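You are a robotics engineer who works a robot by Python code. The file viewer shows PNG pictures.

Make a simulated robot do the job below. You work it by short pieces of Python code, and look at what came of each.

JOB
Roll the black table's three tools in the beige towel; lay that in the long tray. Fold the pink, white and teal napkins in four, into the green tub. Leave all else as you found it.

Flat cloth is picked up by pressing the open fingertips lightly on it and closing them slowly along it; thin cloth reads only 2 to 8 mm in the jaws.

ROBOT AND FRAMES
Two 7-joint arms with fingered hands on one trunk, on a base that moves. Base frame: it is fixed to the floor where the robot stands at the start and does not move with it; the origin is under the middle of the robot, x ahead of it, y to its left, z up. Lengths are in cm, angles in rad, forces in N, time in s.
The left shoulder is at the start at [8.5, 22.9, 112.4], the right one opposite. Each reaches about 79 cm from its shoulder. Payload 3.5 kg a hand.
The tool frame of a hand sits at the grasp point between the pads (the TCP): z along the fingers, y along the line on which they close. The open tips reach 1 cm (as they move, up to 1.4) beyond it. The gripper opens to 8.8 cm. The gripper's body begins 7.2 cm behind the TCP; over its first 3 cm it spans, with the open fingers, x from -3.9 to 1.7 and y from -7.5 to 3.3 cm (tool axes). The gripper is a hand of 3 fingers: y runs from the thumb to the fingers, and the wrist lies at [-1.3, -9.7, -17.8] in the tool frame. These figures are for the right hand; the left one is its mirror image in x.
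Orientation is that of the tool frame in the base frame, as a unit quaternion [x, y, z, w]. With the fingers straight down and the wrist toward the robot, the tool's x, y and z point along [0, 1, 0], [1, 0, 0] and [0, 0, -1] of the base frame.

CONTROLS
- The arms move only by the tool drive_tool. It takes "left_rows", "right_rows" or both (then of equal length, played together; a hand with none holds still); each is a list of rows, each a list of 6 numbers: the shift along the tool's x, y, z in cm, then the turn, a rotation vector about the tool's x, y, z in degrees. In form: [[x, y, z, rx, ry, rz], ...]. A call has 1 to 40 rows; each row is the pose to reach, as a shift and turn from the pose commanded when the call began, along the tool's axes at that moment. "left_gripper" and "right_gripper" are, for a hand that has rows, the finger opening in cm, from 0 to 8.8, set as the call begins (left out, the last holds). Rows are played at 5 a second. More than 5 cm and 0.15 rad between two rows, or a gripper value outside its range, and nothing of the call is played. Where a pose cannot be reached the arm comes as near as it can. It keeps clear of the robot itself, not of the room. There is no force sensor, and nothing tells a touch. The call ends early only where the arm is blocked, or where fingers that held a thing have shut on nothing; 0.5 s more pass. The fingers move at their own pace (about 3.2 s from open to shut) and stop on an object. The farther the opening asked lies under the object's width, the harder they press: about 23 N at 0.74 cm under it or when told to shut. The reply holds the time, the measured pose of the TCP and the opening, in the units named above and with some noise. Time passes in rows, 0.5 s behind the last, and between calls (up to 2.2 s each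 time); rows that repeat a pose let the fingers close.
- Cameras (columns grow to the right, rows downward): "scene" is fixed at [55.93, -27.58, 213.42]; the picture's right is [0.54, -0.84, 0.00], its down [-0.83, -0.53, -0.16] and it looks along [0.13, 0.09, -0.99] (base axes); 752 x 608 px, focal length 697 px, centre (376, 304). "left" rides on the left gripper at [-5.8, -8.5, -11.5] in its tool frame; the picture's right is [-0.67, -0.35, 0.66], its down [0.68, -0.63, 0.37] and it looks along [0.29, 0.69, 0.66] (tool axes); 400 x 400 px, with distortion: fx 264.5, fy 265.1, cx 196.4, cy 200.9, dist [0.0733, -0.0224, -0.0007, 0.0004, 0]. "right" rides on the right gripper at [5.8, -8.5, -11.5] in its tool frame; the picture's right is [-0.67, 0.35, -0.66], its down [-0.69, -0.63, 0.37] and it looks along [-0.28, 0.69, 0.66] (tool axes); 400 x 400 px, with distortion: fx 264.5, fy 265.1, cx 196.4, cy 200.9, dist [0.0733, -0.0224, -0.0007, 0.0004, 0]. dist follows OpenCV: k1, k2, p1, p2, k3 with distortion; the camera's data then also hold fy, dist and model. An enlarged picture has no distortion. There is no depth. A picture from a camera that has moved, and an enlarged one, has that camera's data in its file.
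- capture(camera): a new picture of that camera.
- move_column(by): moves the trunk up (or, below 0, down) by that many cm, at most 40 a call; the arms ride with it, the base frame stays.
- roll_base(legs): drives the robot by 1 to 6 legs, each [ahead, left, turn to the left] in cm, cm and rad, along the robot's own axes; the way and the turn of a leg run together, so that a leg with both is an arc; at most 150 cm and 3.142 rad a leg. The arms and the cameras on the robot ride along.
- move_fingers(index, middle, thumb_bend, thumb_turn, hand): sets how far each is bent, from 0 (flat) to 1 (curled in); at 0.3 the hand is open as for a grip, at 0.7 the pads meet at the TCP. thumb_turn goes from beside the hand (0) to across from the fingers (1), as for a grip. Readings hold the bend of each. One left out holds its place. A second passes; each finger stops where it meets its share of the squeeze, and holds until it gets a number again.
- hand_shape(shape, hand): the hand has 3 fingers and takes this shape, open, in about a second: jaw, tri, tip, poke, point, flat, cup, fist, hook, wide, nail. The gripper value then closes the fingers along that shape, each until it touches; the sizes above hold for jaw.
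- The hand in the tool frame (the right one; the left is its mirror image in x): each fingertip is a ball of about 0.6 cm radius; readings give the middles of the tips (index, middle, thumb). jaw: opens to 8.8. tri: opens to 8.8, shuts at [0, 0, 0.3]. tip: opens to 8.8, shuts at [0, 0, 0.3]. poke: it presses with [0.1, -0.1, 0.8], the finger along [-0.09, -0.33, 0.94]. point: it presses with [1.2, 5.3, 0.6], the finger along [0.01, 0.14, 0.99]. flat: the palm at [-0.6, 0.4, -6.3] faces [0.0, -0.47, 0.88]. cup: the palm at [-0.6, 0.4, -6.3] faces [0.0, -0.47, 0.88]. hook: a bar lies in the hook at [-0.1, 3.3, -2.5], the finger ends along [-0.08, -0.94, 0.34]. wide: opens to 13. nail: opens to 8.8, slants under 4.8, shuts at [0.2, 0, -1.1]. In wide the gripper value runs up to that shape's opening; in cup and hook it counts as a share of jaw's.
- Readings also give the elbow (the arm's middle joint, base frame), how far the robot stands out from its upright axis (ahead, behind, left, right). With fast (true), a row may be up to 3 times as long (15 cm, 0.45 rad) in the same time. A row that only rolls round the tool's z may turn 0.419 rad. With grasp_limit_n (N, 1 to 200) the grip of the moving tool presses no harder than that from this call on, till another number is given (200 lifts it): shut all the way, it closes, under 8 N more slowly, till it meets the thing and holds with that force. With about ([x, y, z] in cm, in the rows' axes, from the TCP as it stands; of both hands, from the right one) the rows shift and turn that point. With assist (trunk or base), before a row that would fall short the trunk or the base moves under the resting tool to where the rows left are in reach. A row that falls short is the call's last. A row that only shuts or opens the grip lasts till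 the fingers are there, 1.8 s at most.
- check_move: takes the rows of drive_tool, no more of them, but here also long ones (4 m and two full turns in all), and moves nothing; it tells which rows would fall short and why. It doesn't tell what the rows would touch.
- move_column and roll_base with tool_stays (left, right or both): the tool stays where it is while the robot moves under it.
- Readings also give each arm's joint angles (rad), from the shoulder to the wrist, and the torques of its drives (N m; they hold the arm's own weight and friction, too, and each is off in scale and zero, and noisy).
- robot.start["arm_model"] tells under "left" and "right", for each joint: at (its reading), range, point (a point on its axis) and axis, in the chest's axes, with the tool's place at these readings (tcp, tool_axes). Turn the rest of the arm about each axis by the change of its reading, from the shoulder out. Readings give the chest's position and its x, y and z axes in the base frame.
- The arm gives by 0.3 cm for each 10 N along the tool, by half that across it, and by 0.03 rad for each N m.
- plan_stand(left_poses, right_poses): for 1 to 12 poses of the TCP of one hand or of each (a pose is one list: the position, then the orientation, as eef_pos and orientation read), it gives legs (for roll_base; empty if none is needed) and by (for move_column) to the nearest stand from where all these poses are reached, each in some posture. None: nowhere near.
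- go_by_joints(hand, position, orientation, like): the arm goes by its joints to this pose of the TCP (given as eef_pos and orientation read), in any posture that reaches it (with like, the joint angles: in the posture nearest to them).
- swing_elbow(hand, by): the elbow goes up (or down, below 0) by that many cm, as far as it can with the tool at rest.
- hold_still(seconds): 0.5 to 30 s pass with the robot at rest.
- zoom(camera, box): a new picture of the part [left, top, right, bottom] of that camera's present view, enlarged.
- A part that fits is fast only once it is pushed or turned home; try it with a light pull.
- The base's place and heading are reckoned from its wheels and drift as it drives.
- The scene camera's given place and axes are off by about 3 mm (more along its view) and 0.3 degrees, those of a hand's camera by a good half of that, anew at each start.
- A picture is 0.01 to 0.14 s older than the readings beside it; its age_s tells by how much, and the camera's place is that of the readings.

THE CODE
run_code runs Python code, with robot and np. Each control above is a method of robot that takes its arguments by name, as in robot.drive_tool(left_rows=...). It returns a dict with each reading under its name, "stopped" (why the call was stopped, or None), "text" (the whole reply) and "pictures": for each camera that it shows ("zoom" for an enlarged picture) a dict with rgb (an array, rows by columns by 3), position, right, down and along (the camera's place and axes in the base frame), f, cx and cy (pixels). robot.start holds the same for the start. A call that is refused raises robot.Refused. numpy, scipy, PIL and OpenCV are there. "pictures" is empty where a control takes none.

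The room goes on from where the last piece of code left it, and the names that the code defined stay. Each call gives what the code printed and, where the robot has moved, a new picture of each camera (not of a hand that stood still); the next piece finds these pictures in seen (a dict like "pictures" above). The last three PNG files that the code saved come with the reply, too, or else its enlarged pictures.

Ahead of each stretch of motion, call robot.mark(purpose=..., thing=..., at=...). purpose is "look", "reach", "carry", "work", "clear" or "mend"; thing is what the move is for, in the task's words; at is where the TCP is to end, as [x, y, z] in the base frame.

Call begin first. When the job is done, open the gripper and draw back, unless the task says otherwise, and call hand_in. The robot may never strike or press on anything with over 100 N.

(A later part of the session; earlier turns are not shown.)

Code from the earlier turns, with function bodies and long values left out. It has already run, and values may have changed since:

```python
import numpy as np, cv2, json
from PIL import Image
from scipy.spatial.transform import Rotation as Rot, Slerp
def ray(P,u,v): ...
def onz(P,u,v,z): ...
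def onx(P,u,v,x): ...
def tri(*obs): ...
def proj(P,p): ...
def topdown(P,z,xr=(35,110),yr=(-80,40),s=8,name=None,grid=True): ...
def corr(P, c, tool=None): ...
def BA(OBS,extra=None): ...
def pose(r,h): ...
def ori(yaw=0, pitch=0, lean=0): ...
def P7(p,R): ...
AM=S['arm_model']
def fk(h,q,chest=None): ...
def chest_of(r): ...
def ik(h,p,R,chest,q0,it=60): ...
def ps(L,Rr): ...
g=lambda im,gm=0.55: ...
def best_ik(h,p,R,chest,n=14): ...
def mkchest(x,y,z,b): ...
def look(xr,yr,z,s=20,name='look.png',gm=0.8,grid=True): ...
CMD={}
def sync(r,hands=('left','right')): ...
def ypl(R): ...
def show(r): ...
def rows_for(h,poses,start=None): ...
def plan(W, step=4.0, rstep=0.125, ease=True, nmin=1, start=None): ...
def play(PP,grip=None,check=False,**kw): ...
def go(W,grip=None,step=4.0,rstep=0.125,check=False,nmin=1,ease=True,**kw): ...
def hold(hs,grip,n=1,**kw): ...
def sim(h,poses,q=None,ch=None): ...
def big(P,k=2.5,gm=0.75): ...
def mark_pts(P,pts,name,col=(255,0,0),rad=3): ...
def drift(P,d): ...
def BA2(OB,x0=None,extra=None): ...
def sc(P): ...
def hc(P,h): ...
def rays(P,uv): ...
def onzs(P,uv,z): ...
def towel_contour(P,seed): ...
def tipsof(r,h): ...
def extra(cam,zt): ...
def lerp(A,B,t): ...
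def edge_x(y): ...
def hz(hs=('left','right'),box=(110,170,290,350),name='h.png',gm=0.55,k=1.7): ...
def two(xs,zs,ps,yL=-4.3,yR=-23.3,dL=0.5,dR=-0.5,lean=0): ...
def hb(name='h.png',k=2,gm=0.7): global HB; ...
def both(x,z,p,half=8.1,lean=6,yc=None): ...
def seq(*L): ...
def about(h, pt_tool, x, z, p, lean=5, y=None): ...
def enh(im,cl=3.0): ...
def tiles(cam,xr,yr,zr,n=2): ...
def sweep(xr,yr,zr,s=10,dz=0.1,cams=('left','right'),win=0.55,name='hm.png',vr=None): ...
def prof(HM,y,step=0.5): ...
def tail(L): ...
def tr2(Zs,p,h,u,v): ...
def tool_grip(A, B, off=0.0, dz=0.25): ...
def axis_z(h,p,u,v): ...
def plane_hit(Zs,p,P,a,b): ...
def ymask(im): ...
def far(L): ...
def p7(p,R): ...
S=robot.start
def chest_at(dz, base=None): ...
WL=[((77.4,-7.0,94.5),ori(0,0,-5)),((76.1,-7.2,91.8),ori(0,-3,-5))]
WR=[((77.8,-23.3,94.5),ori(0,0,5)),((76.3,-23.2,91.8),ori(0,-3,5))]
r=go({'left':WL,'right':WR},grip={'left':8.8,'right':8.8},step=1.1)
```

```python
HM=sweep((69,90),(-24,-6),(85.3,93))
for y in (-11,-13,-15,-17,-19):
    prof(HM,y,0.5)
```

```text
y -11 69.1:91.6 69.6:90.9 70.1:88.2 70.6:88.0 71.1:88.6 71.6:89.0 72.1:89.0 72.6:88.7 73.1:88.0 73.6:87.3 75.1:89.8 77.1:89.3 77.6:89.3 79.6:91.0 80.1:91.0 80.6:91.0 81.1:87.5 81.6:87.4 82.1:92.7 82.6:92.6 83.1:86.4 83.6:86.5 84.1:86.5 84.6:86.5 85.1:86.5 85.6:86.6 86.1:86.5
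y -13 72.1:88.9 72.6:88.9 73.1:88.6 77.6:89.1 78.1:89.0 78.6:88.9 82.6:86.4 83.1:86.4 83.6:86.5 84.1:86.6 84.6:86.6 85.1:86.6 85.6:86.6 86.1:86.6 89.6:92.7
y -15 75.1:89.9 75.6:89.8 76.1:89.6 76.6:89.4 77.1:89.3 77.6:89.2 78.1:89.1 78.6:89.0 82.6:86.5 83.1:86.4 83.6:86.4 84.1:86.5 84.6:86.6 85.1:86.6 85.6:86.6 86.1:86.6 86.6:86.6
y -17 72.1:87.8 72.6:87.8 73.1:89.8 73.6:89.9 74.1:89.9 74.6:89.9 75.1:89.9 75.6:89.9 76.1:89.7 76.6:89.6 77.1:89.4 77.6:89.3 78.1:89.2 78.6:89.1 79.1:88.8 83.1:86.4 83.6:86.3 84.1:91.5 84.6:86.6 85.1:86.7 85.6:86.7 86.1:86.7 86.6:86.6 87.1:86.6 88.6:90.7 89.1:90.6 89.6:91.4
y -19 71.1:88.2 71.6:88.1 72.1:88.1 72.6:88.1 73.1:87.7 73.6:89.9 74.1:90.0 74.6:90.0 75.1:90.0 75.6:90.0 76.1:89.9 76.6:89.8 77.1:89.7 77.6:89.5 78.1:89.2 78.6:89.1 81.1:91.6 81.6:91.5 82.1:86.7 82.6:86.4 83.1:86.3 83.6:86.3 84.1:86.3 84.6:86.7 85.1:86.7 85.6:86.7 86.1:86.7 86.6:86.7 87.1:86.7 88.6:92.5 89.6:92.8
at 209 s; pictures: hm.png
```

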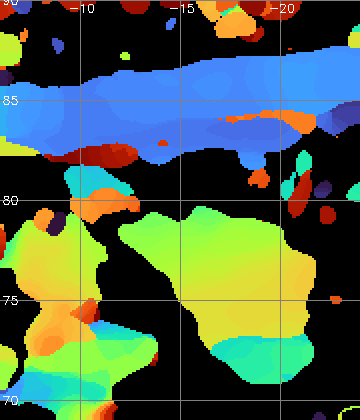

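```python
WL=[((76.0,-7.2,89.5),ori(0,-3,-5)),((76.0,-7.2,87.5),ori(0,-3,-5))]
WR=[((76.2,-23.2,89.5),ori(0,-3,5)),((76.2,-23.2,87.5),ori(0,-3,5))]
r=go({'left':WL,'right':WR},step=1.1)
r=hold(['left','right'],{'left':3.0,'right':3.0},n=12,grasp_limit_n=5)
show(r)
print(tipsof(r,'left'),tipsof(r,'right'))
Zs,im=look((64,92),(-34,4),88,22,'a.png')
hb()
```

```text
t 216.1 stopped None
  left [76.02 -7.15 87.51] [ 0.1 -3.  -5. ] w 4.51 elbow [62.8, 24.2, 102.5] q [ 1.21  0.95 -1.05  2.28  1.27 -1.95  2.21]
  right [ 76.23 -23.18  87.46] [ 0.  -2.8  5. ] w 4.83 elbow [61.4, -54.5, 103.9] q [ 1.35  0.83 -1.16  2.17  1.25 -1.84  2.14]
[[79.063 -7.711 87.367]
 [79.114 -6.333 87.29 ]
 [73.454 -7.184 87.167]] [[ 79.318 -22.644  87.364]
 [ 79.188 -24.003  87.168]
 [ 73.155 -23.172  87.081]]
at 216 s; pictures: scene, right, left, a.png, h.png
```

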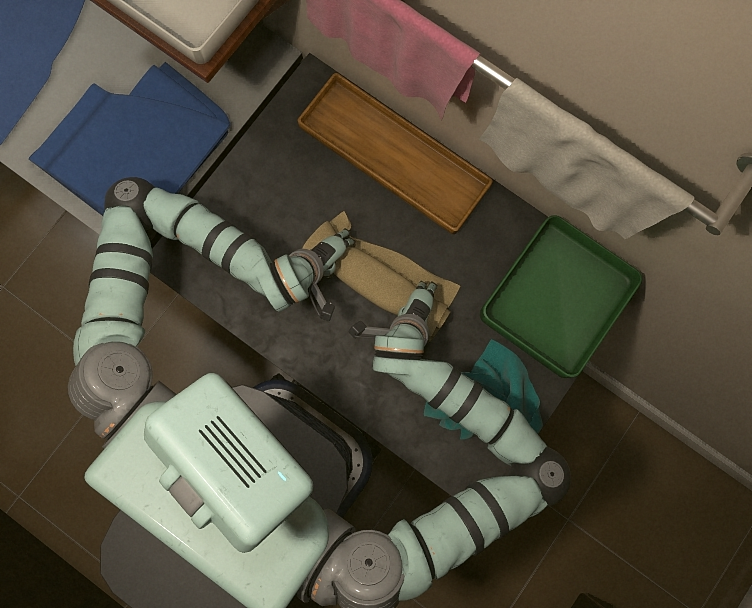

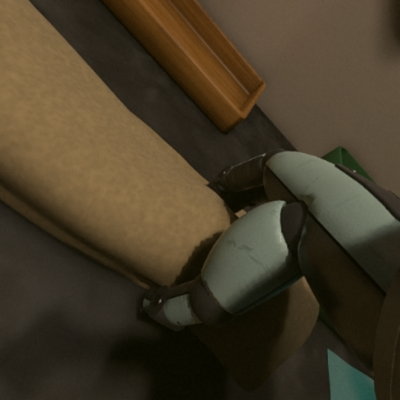

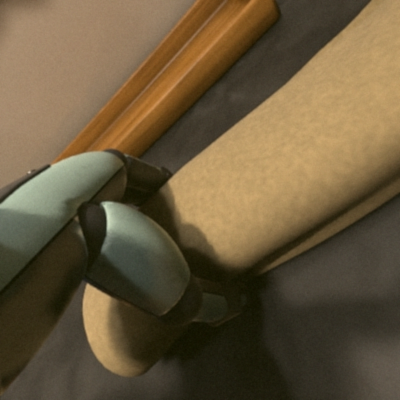

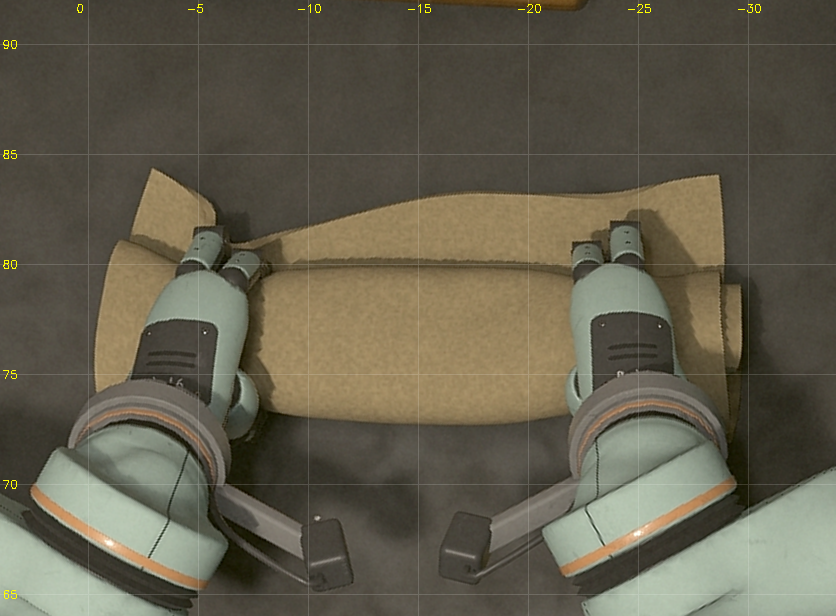

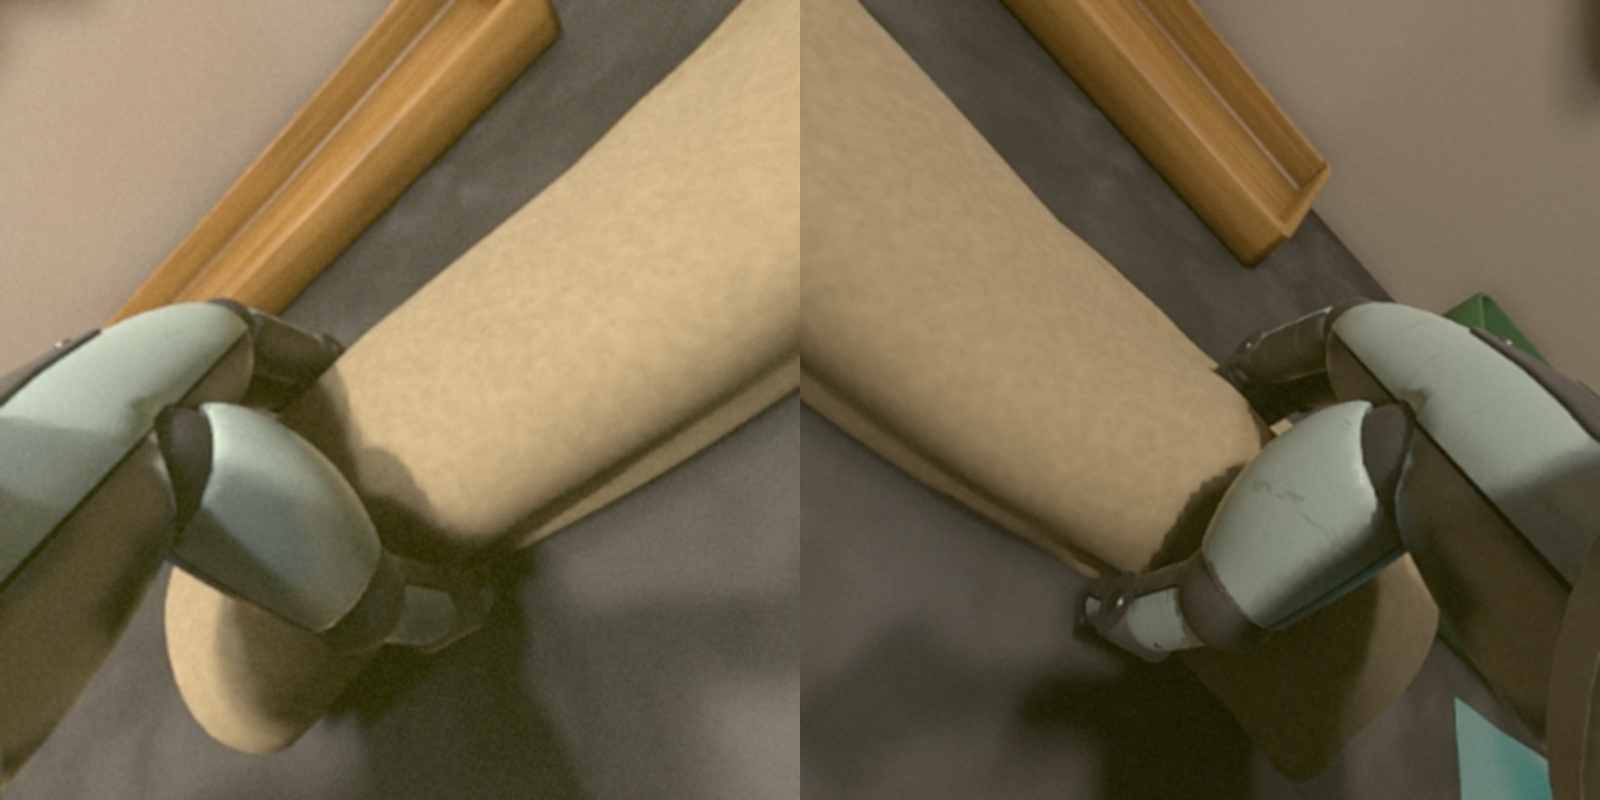

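```python
robot.mark(purpose='carry',thing='rolled beige towel to the long tray',at=[99.5,-4.6,88.3])
def pair(c,yaw,pit,half=8.0,lean=5,dx=0.1):
    Rz=Rot.from_euler('z',yaw,degrees=True); c=np.array(c,float)
    return {'left':(c+Rz.apply([-dx,half,0]),ori(yaw,pit,-lean)),'right':(c+Rz.apply([dx,-half,0]),ori(yaw,pit,lean))}
def pairs(*L):
    return {h:[p[h] for p in L] for h in ('left','right')}
W=pairs(pair((76.2,-15.2,89.5),0,-3),pair((77.5,-14.3,92.5),0,-3),pair((82,-11,94.5),-1,-3))
r=go(W,step=1.3)
show(r)
Zs,im=look((68,108),(-34,16),92,18,'a.png')
hb()
```

```text
t 218.9 stopped None
  left [82.06 -2.97 94.48] [-0.6 -3.  -4.8] w 4.03 elbow [61.9, 26.7, 106.8] q [ 1.29  1.08 -0.87  2.13  1.44 -1.81  1.89]
  right [ 81.98 -18.98  94.48] [-1.1 -2.8  5.1] w 3.91 elbow [64.5, -49.4, 108.1] q [ 1.55  0.7  -1.1   1.89  1.43 -1.86  2.05]
at 221 s; pictures: scene, right, left, a.png, h.png
```

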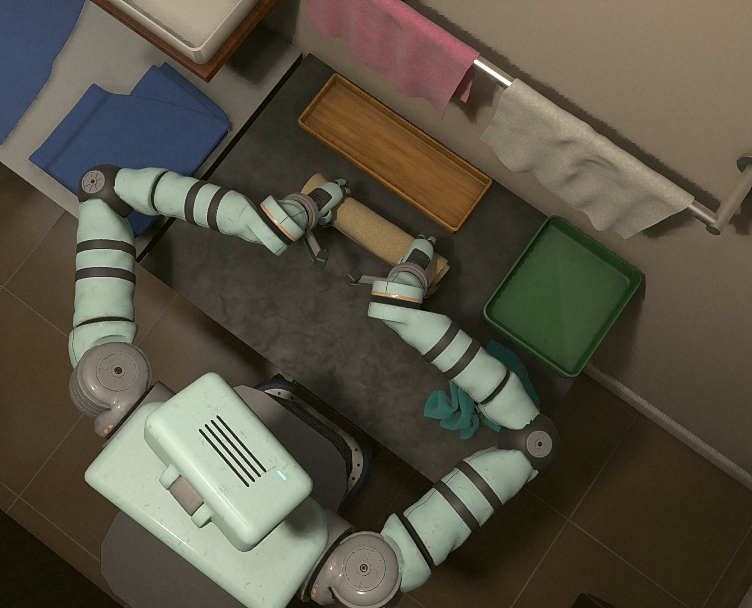

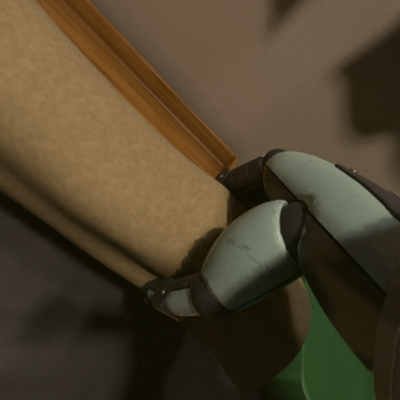

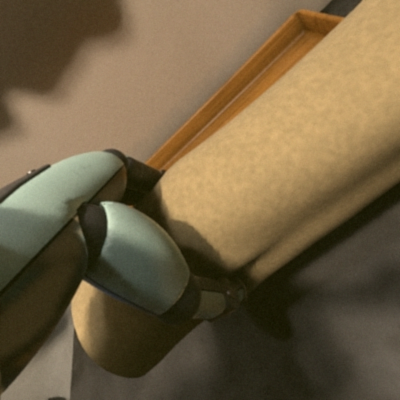

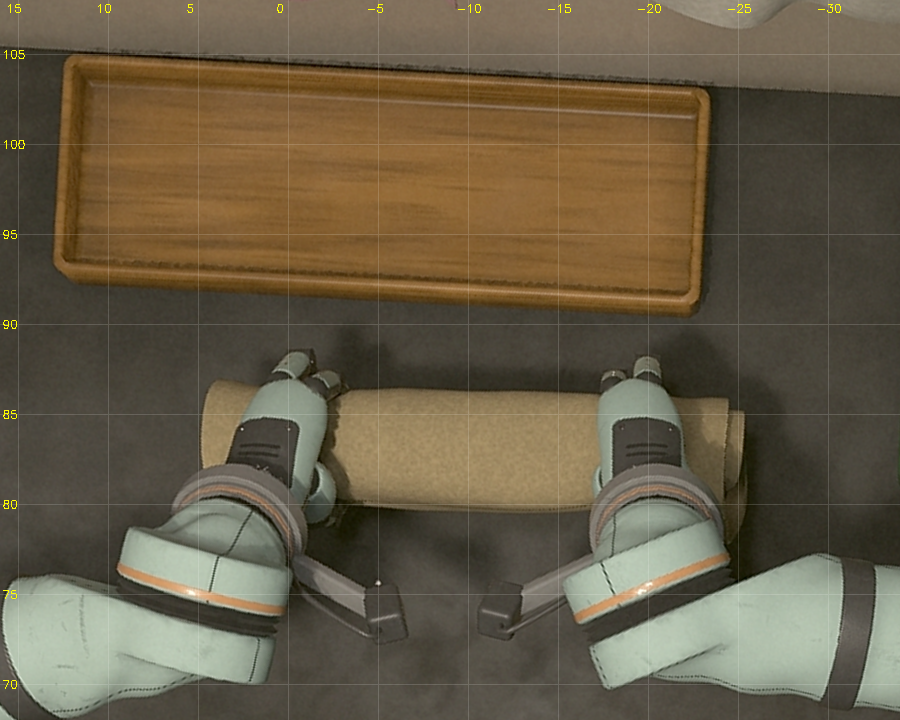

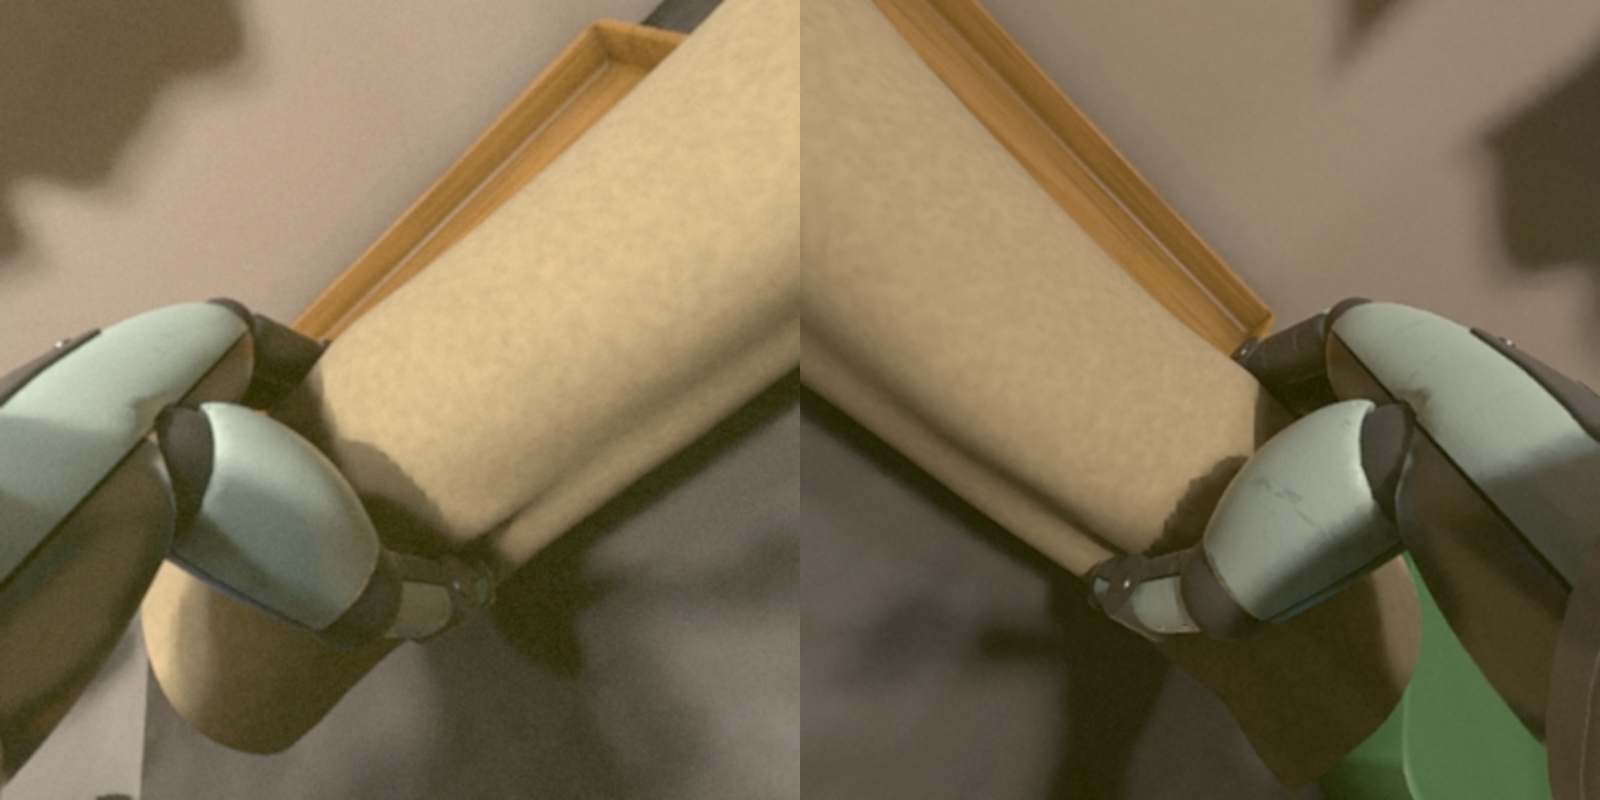

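```python
for h in ('left','right'):
    P=HB[h] if isinstance(HB[h],dict) else None
# near-bottom silhouette of the roll as seen by the hand cameras
for h,pts in (('left',[(560,535),(700,430)]),('right',[(100,438),(220,520)])):
    for u,v in pts:
        o,d=ray(HB[h],u,v)
        print(h,[np.round(o+d*((x-o[0])/d[0]),1) for x in (80,81)])
W=pairs(pair((89,-7,94.2),-2,-3),pair((94.3,-4.6,92.8),-3,-3),pair((96.8,-4.3,91.0),-3,-3),pair((98.3,-4.3,89.7),-3,-3),pair((99.3,-4.35,88.9),-3,-3))
sim('left',W['left']); sim('right',W['right'])
go(W,step=1.5,check=True)
```

```text
left [array([80. , -5.2, 92.4]), array([81. , -4.9, 90.4])]
left [array([80. , -9.5, 92.3]), array([81. , -9.8, 90.3])]
right [array([ 80. , -12.7,  92.4]), array([ 81. , -12.4,  90.4])]
right [array([ 80. , -16.3,  92.5]), array([ 81. , -16.6,  90.5])]
left q [ 1.26  0.85 -0.8   1.27  1.27 -1.28  1.03] margin 0.68 err 0.02 elbow [ 65.  22. 103.] wrist [ 89.   7. 106.] reach 50.7
right q [ 1.67  0.13 -1.09  0.63  1.15 -1.23  1.31] margin 0.53 err 0.03 elbow [ 65. -32. 107.] wrist [ 88. -15. 106.] reach 57.6
16 rows; every row is in reach
left fingertips at the last pose, as now bent (base frame): [[102.2, 3.0, 88.8], [102.5, 4.4, 88.7], [97.2, 3.8, 88.6]]
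right fingertips at the last pose, as now bent (base frame): [[101.6, -12.0, 88.8], [101.3, -13.4, 88.7], [96.4, -12.2, 88.5]]
at 224 s; pictures: scene
```

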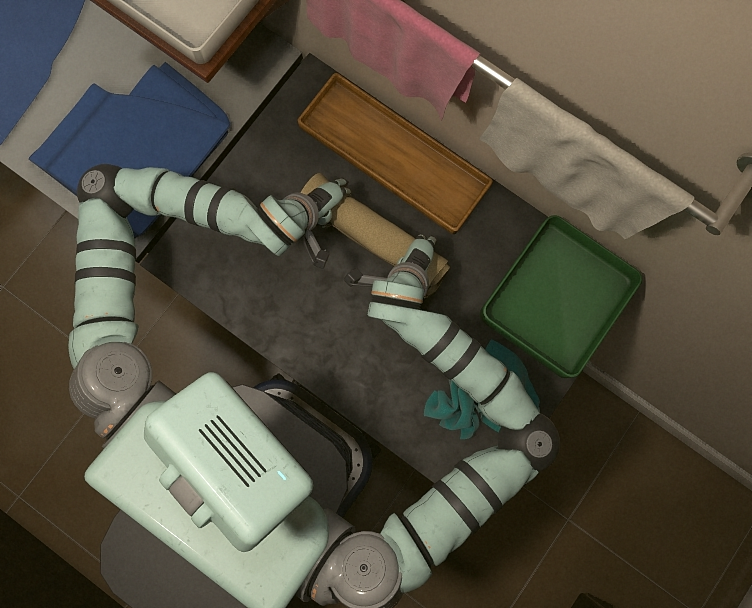

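```python
W=pairs(pair((89,-7,94.2),-2,-3),pair((94.3,-4.6,92.8),-3,-3),pair((96.7,-4.3,91.0),-3,-3),pair((98.3,-4.3,89.5),-3,-3),pair((99.4,-4.35,88.3),-3,-3))
r=go(W,step=1.3)
show(r)
Zs,im=look((85,110),(-27,18),89,20,'a.png')
hb()
```

```text
t 230.7 stopped None
  left [99.72  3.71 88.32] [-2.9 -3.3 -5. ] w 3.17 elbow [64.3, 21.8, 102.9] q [ 1.25  0.86 -0.81  1.28  1.25 -1.27  1.04]
  right [ 99.22 -12.24  88.5 ] [-3.2 -3.2  5. ] w 3.38 elbow [65.3, -32.2, 106.7] q [ 1.67  0.13 -1.09  0.64  1.14 -1.23  1.32]
at 231 s; pictures: scene, right, left, a.png, h.png
```

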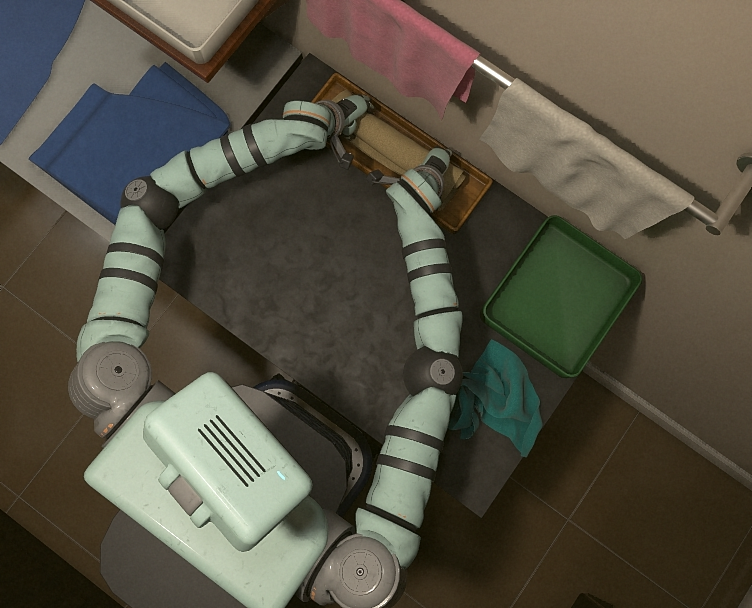

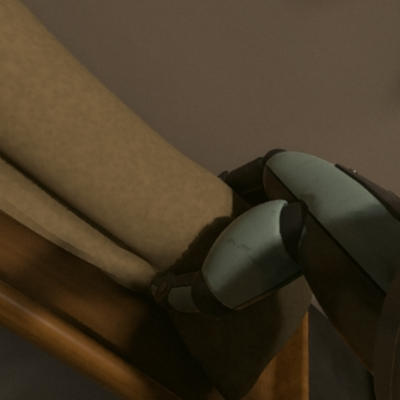

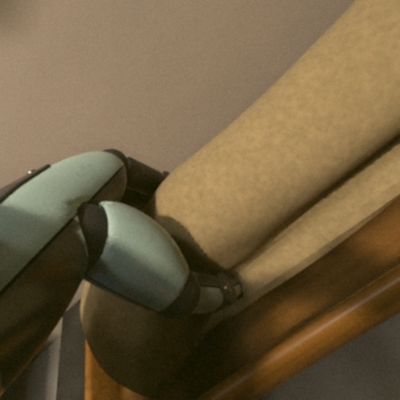

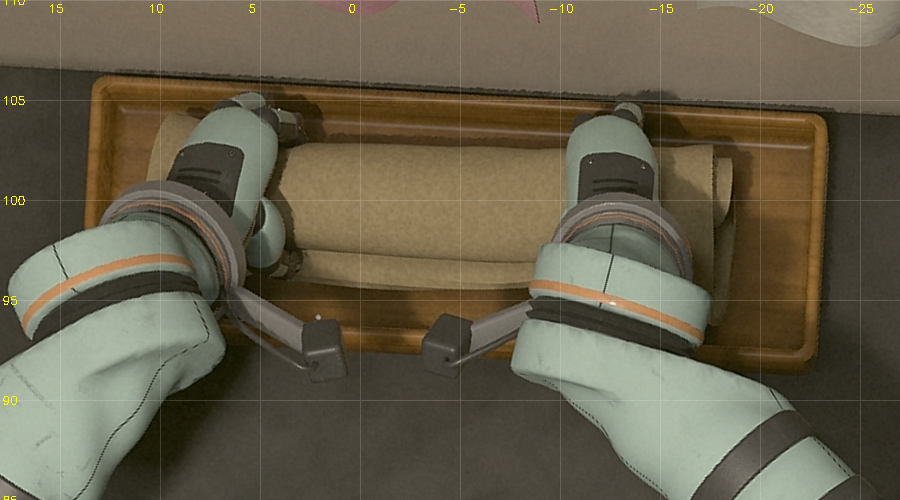

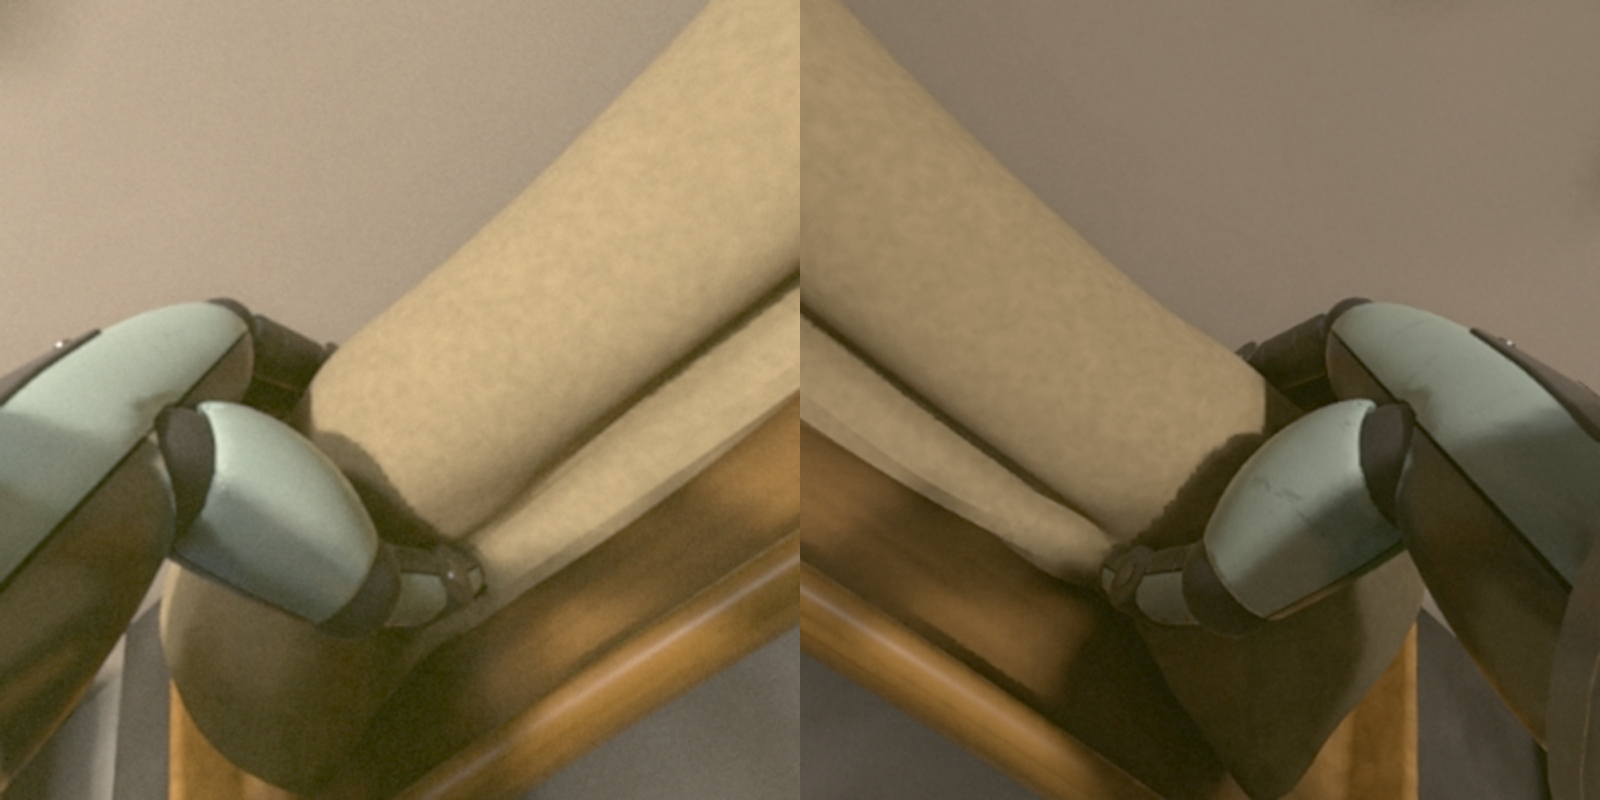

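```python
robot.mark(purpose='clear',thing='rolled beige towel in the long tray',at=[95,-4.3,99])
W=pairs(pair((99.3,-4.35,88.5),-3,-3),pair((99.1,-4.35,88.9),-3,-3))
r=go(W,grip={'left':7.2,'right':7.2},step=0.1)
show(r)
Zs,im=look((85,110),(-27,18),89,20,'a.png')
hb()
```

```text
t 233.9 stopped None
  left [99.38  3.69 88.84] [-2.9 -3.3 -5. ] w 7.18 elbow [64.2, 22.2, 103.1] q [ 1.25  0.87 -0.8   1.32  1.26 -1.29  1.06]
  right [ 98.77 -12.39  88.95] [-3.1 -3.2  5. ] w 7.34 elbow [65.6, -33.3, 106.7] q [ 1.66  0.17 -1.09  0.72  1.14 -1.28  1.37]
at 234 s; pictures: scene, right, left, a.png, h.png
```

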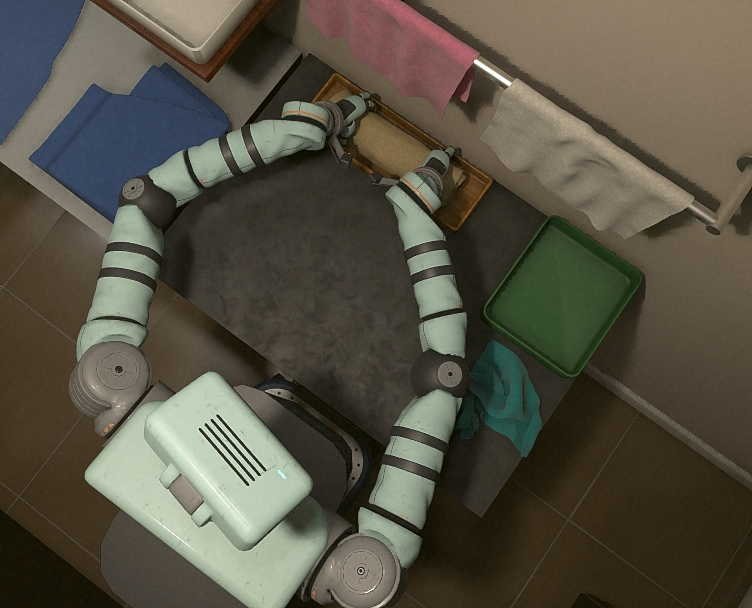

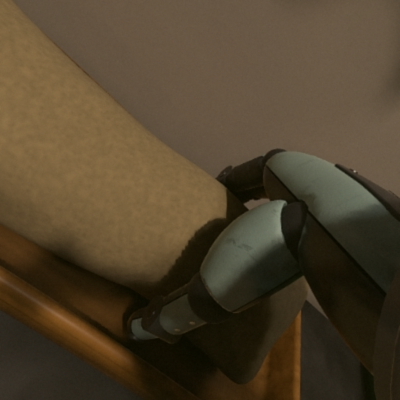

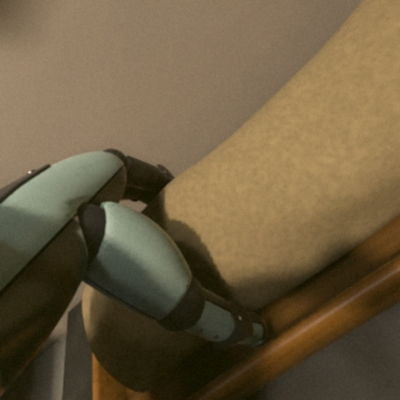

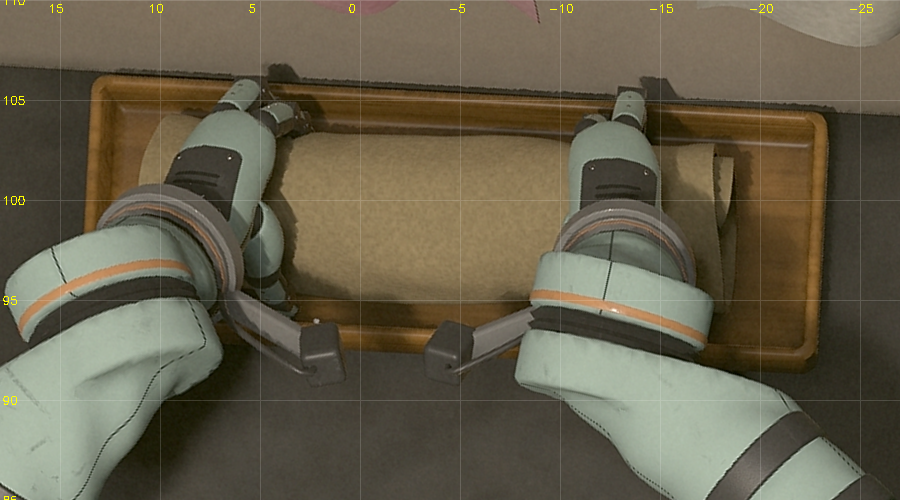

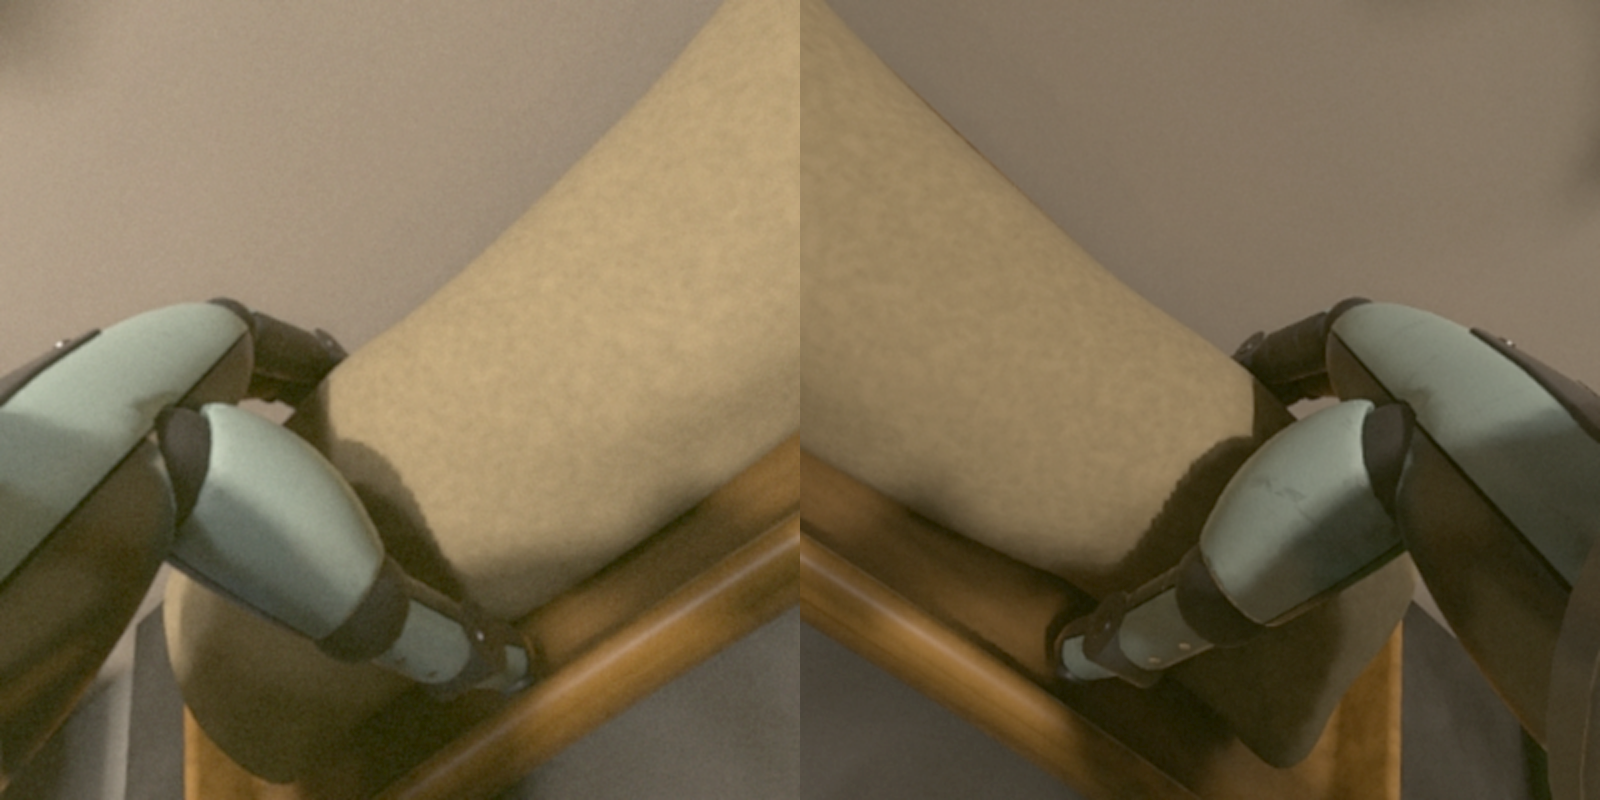

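```python
W=pairs(pair((99.0,-4.35,90.2),-3,-3),pair((98.8,-4.35,93.5),-3,-4),pair((96,-3.8,98),-3,-10,half=9),pair((89,-2.5,103),-3,-25,half=11,lean=3))
sim('left',W['left']); sim('right',W['right'])
r=go({h:W[h][:2] for h in W},grip={'left':8.4,'right':8.4},step=0.9)
r=go({h:W[h][2:] for h in W},grip={'left':5,'right':5},step=3)
show(r)
Zs,im=look((85,110),(-27,18),89,20,'a.png')
hb()
```

```text
left q [ 1.08  1.35 -0.6   2.05  1.12 -1.31  1.42] margin 0.46 err 0.01 elbow [ 56.  33. 109.] wrist [ 73.  12. 115.] reach 35.5
right q [ 1.69  0.51 -1.1   1.69  1.09 -1.89  2.04] margin 0.56 err 0.02 elbow [ 66. -43. 110.] wrist [ 72. -15. 115.] reach 43.3
t 238.4 stopped None
  left [ 89.48   8.46 103.  ] [ -3.2 -24.8  -2.9] w 4.95 elbow [55.2, 33.0, 108.5] q [ 1.07  1.35 -0.57  2.06  1.14 -1.32  1.41]
  right [ 88.5  -13.49 103.  ] [ -3.4 -25.    3.2] w 5.04 elbow [66.2, -42.7, 110.7] q [ 1.7   0.51 -1.11  1.7   1.11 -1.91  2.07]
at 238 s; pictures: scene, right, left, a.png, h.png
```

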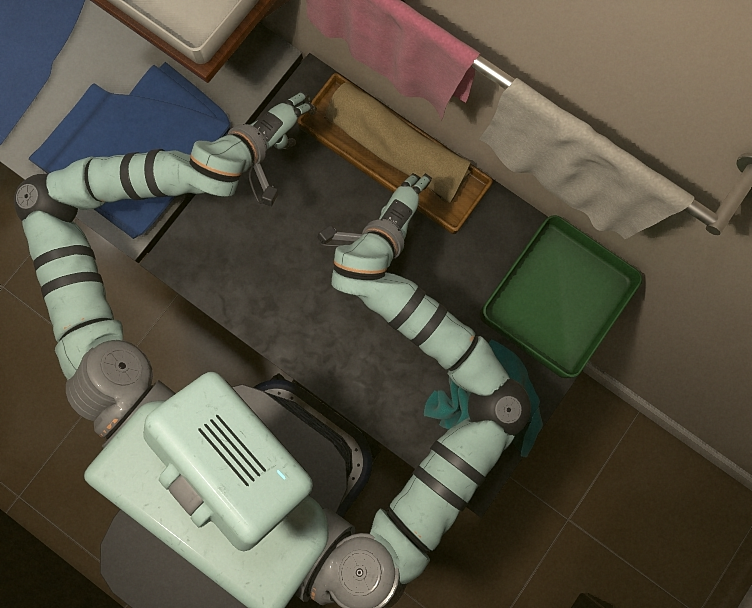

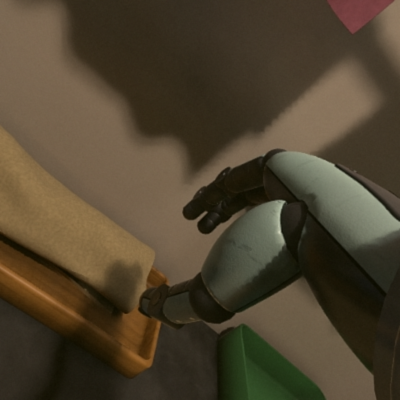

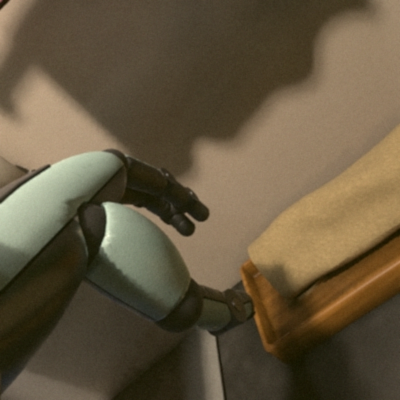

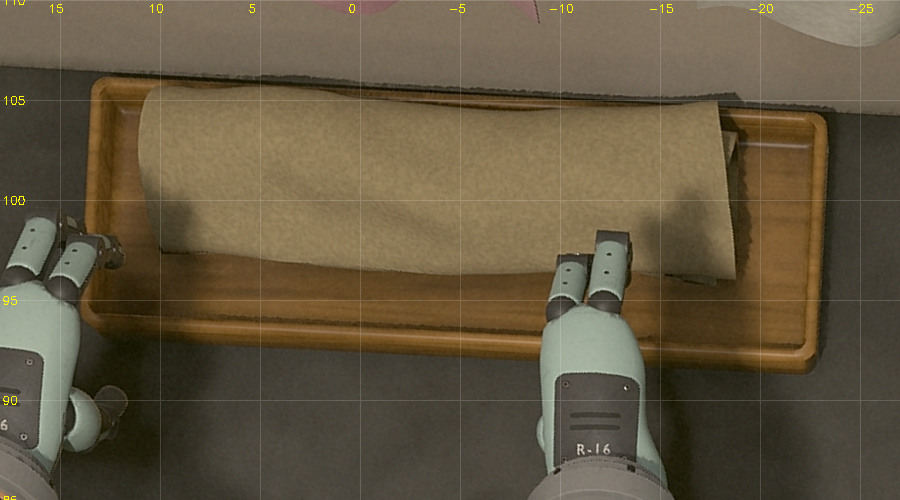

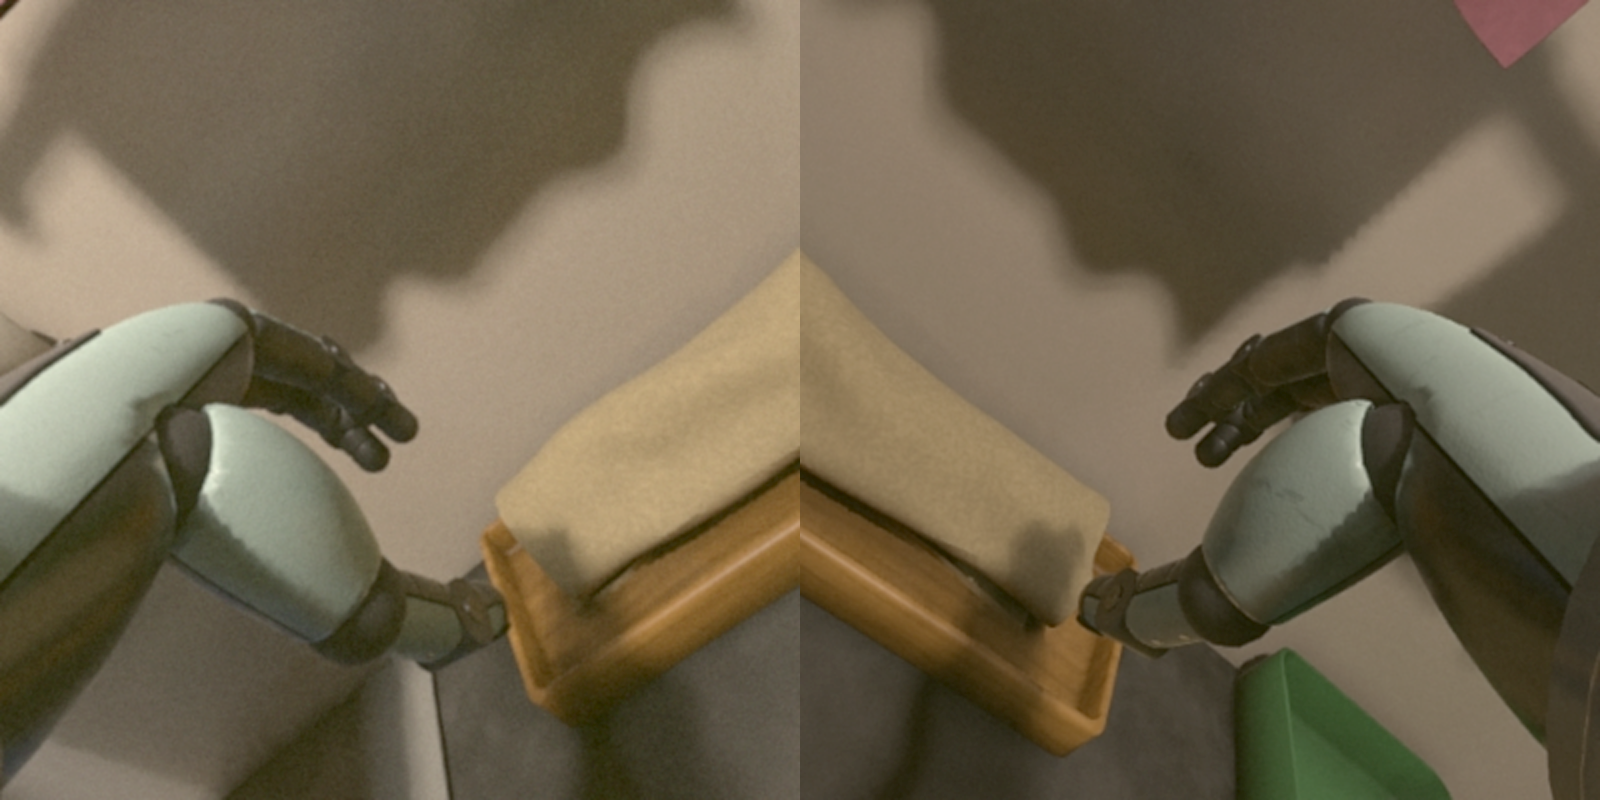

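```python
z=robot.zoom(camera='scene',box=[300,60,500,240])['pictures']['zoom']
Image.fromarray(g(z['rgb'],0.75) if True else z['rgb']).save('z1.png')
zl=robot.zoom(camera='left',box=[230,110,400,370])['pictures']['zoom']; zr=robot.zoom(camera='right',box=[0,120,180,390])['pictures']['zoom']
a=g(zl['rgb'],0.6); b=g(zr['rgb'],0.6)
H=min(a.shape[0],b.shape[0]); Image.fromarray(np.hstack([a[:H],b[:H]])).save('z2.png')
HM=sweep((90,108),(-22,14),(85.5,95))
for y in (5,0,-4,-8,-12): prof(HM,y,0.5)
```

```text
y 5 90.1:94.7 90.6:94.7 91.1:94.6 91.6:94.6 92.1:89.8 92.6:89.6 93.1:89.5 93.6:89.5 94.1:86.8 94.6:87.1 95.1:87.1 95.6:87.0 96.1:86.9 96.6:88.3 97.1:88.3 97.6:88.4 98.1:88.4 98.6:88.4 103.6:92.0 104.1:91.9 104.6:91.9 105.1:92.0 105.6:92.0
y 0 93.1:92.2 93.6:92.2 94.1:92.1 94.6:89.8 95.1:89.8 96.1:88.0 96.6:87.9 97.1:87.9 97.6:87.9 98.1:87.9 98.6:87.8 101.1:92.7 103.6:91.3 104.1:91.2 104.6:91.2 105.1:91.3 105.6:91.3
y -4 97.1:88.1 97.6:88.2 99.1:92.3 99.6:92.2 100.1:92.2 100.6:92.2 103.1:91.1 103.6:91.1 104.1:92.9 104.6:90.4 105.1:90.5 105.6:90.6
y -8 90.1:94.4 90.6:94.4 91.1:94.5 91.6:94.5 92.1:92.4 92.6:92.6 93.1:92.6 93.6:92.6 94.1:87.1 94.6:87.0 95.1:86.9 95.6:88.3 96.1:88.2 96.6:88.2 97.1:88.3 97.6:88.3 98.1:88.3 98.6:91.8 99.1:92.1 99.6:92.1 100.1:92.2 100.6:92.3 101.1:92.2 102.6:91.2 103.1:91.2 103.6:91.2 104.1:90.5 104.6:90.5 105.1:90.6
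y -12 90.1:91.3 90.6:91.3 91.1:91.2 91.6:89.2 92.6:93.2 93.1:93.0 95.1:90.3 95.6:90.2 99.1:92.1 99.6:92.2 100.1:92.3 100.6:92.3 101.1:92.3 103.1:91.1 103.6:91.1 104.1:91.1 104.6:91.1 105.1:91.1
at 238 s; pictures: z1.png, z2.png, hm.png
```

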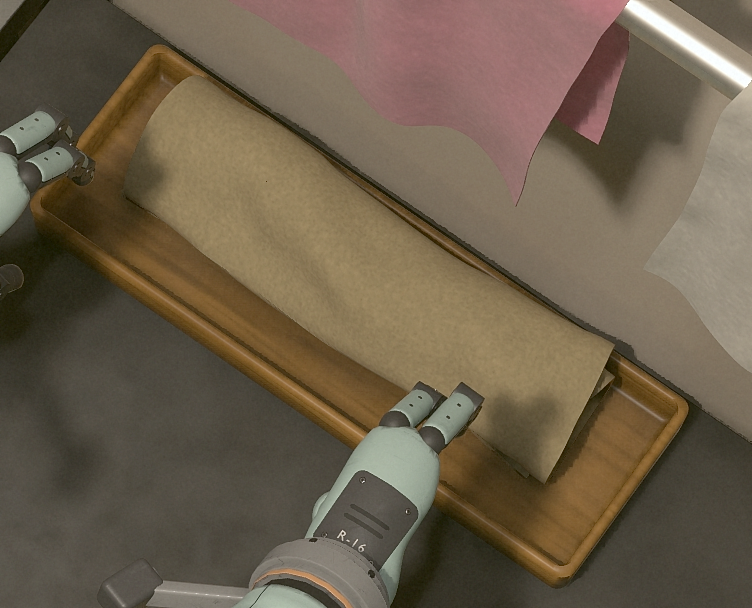

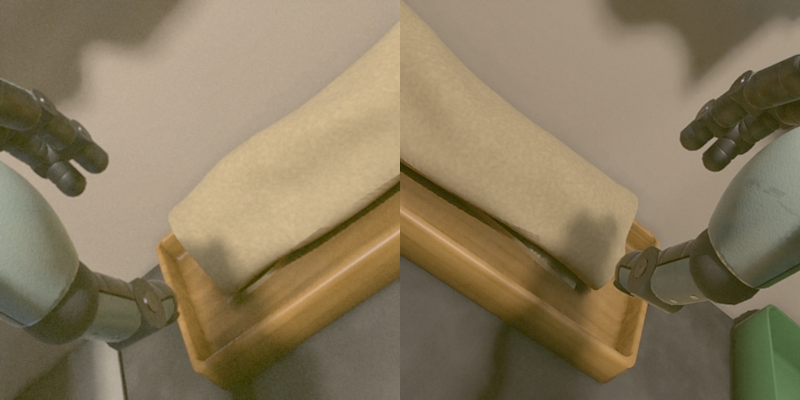

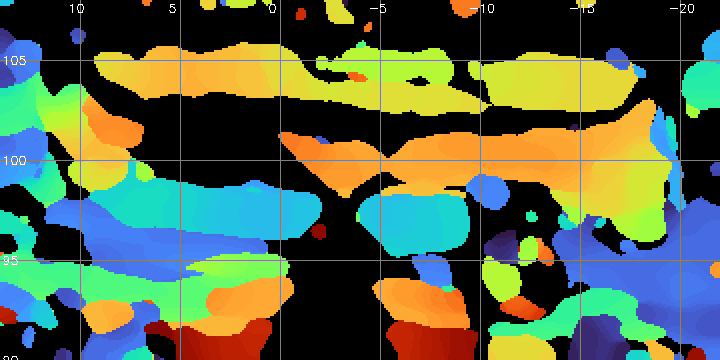

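```python
def pathW(h,wps,ns=4):
    out=[]; A=CMD[h]
    for B in wps:
        B=(np.array(B[0],float),B[1])
        for t in np.linspace(0,1,ns+1)[1:]: out.append(lerp(A,B,t))
        A=B
    return out
for pit in (-110,-120):
    WL=[((91,9,109),ori(-3,-60,0)),((92,9.3,112.5),ori(-3,-90,0)),((92.5,9.5,114),ori(-3,pit,0)),((97.5,9.5,119),ori(-3,pit,0))]
    WR=[((90.3,-12.5,109),ori(-3,-60,3)),((91,-12,112.5),ori(-3,-90,3)),((91.5,-12,114),ori(-3,pit,3)),((96.5,-12,119),ori(-3,pit,3))]
    for k in (2,3,4):
        sim('left',pathW('left',WL[:k])); sim('right',pathW('right',WR[:k]))
    go({'left':WL,'right':WR},check=True)
```

```text
left q [ 0.67  0.96 -0.34  1.97 -0.82 -0.85  2.01] margin 0.36 err 0.02 elbow [54. 30. 94.] wrist [ 74.  11. 103.] reach 37.2
right q [ 1.72  0.44 -1.5   1.57 -0.04 -1.96  2.48] margin 0.52 err 0.00 elbow [ 66. -40. 110.] wrist [ 73. -13. 103.] reach 45.6
left q [ 0.73  0.83 -0.37  1.72 -1.49 -0.98  2.6 ] margin 0.36 err 0.02 elbow [55. 26. 92.] wrist [79. 11. 99.] reach 42.7
right q [ 1.7   0.35 -1.59  1.29 -0.32 -2.04  2.7 ] margin 0.31 err 0.00 elbow [ 66. -38. 108.] wrist [ 78. -13.  99.] reach 50.3
left q [ 0.93  0.82 -0.39  1.53 -1.48 -0.89  2.62] margin 0.36 err 0.02 elbow [60. 25. 96.] wrist [ 84.  11. 104.] reach 46.4
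right q [ 1.82  0.31 -1.62  1.05 -0.3  -1.84  2.74] margin 0.26 err 0.00 elbow [ 66. -36. 111.] wrist [ 83. -13. 104.] reach 53.7
16 rows; every row is in reach
left fingertips at the last pose, as now bent (base frame): [[96.8, 9.0, 122.1], [96.7, 10.4, 122.0], [98.7, 9.4, 116.2]]
right fingertips at the last pose, as now bent (base frame): [[95.8, -11.5, 122.1], [95.7, -12.9, 122.1], [97.9, -12.1, 116.1]]
left q [ 0.67  0.96 -0.34  1.97 -0.82 -0.85  2.01] margin 0.36 err 0.02 elbow [54. 30. 94.] wrist [ 74.  11. 103.] reach 37.2
right q [ 1.72  0.44 -1.5   1.57 -0.04 -1.96  2.48] margin 0.52 err 0.00 elbow [ 66. -40. 110.] wrist [ 73. -13. 103.] reach 45.6
left q [ 0.78  0.76 -0.39  1.56 -1.69 -1.17  2.86] margin 0.14 err 0.02 elbow [57. 24. 92.] wrist [82. 11. 97.] reach 45.9
right q [ 1.67  0.28 -1.61  1.09 -0.45 -2.1   2.83] margin 0.17 err 0.02 elbow [ 66. -36. 106.] wrist [ 81. -14.  97.] reach 53.1
left q [ 0.98  0.75 -0.41  1.35 -1.7  -1.1   2.91] margin 0.09 err 0.02 elbow [61. 22. 96.] wrist [ 87.  11. 102.] reach 49.5
right q [ 1.78  0.2  -1.64  0.79 -0.44 -1.9   2.91] margin 0.09 err 0.02 elbow [ 66. -33. 109.] wrist [ 86. -14. 102.] reach 56.4
17 rows; every row is in reach
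left fingertips at the last pose, as now bent (base frame): [[96.2, 9.0, 121.9], [96.2, 10.4, 121.9], [99.2, 9.4, 116.4]]
right fingertips at the last pose, as now bent (base frame): [[95.3, -11.5, 121.9], [95.2, -12.9, 121.9], [98.3, -12.2, 116.4]]
at 238 s; pictures: scene
```

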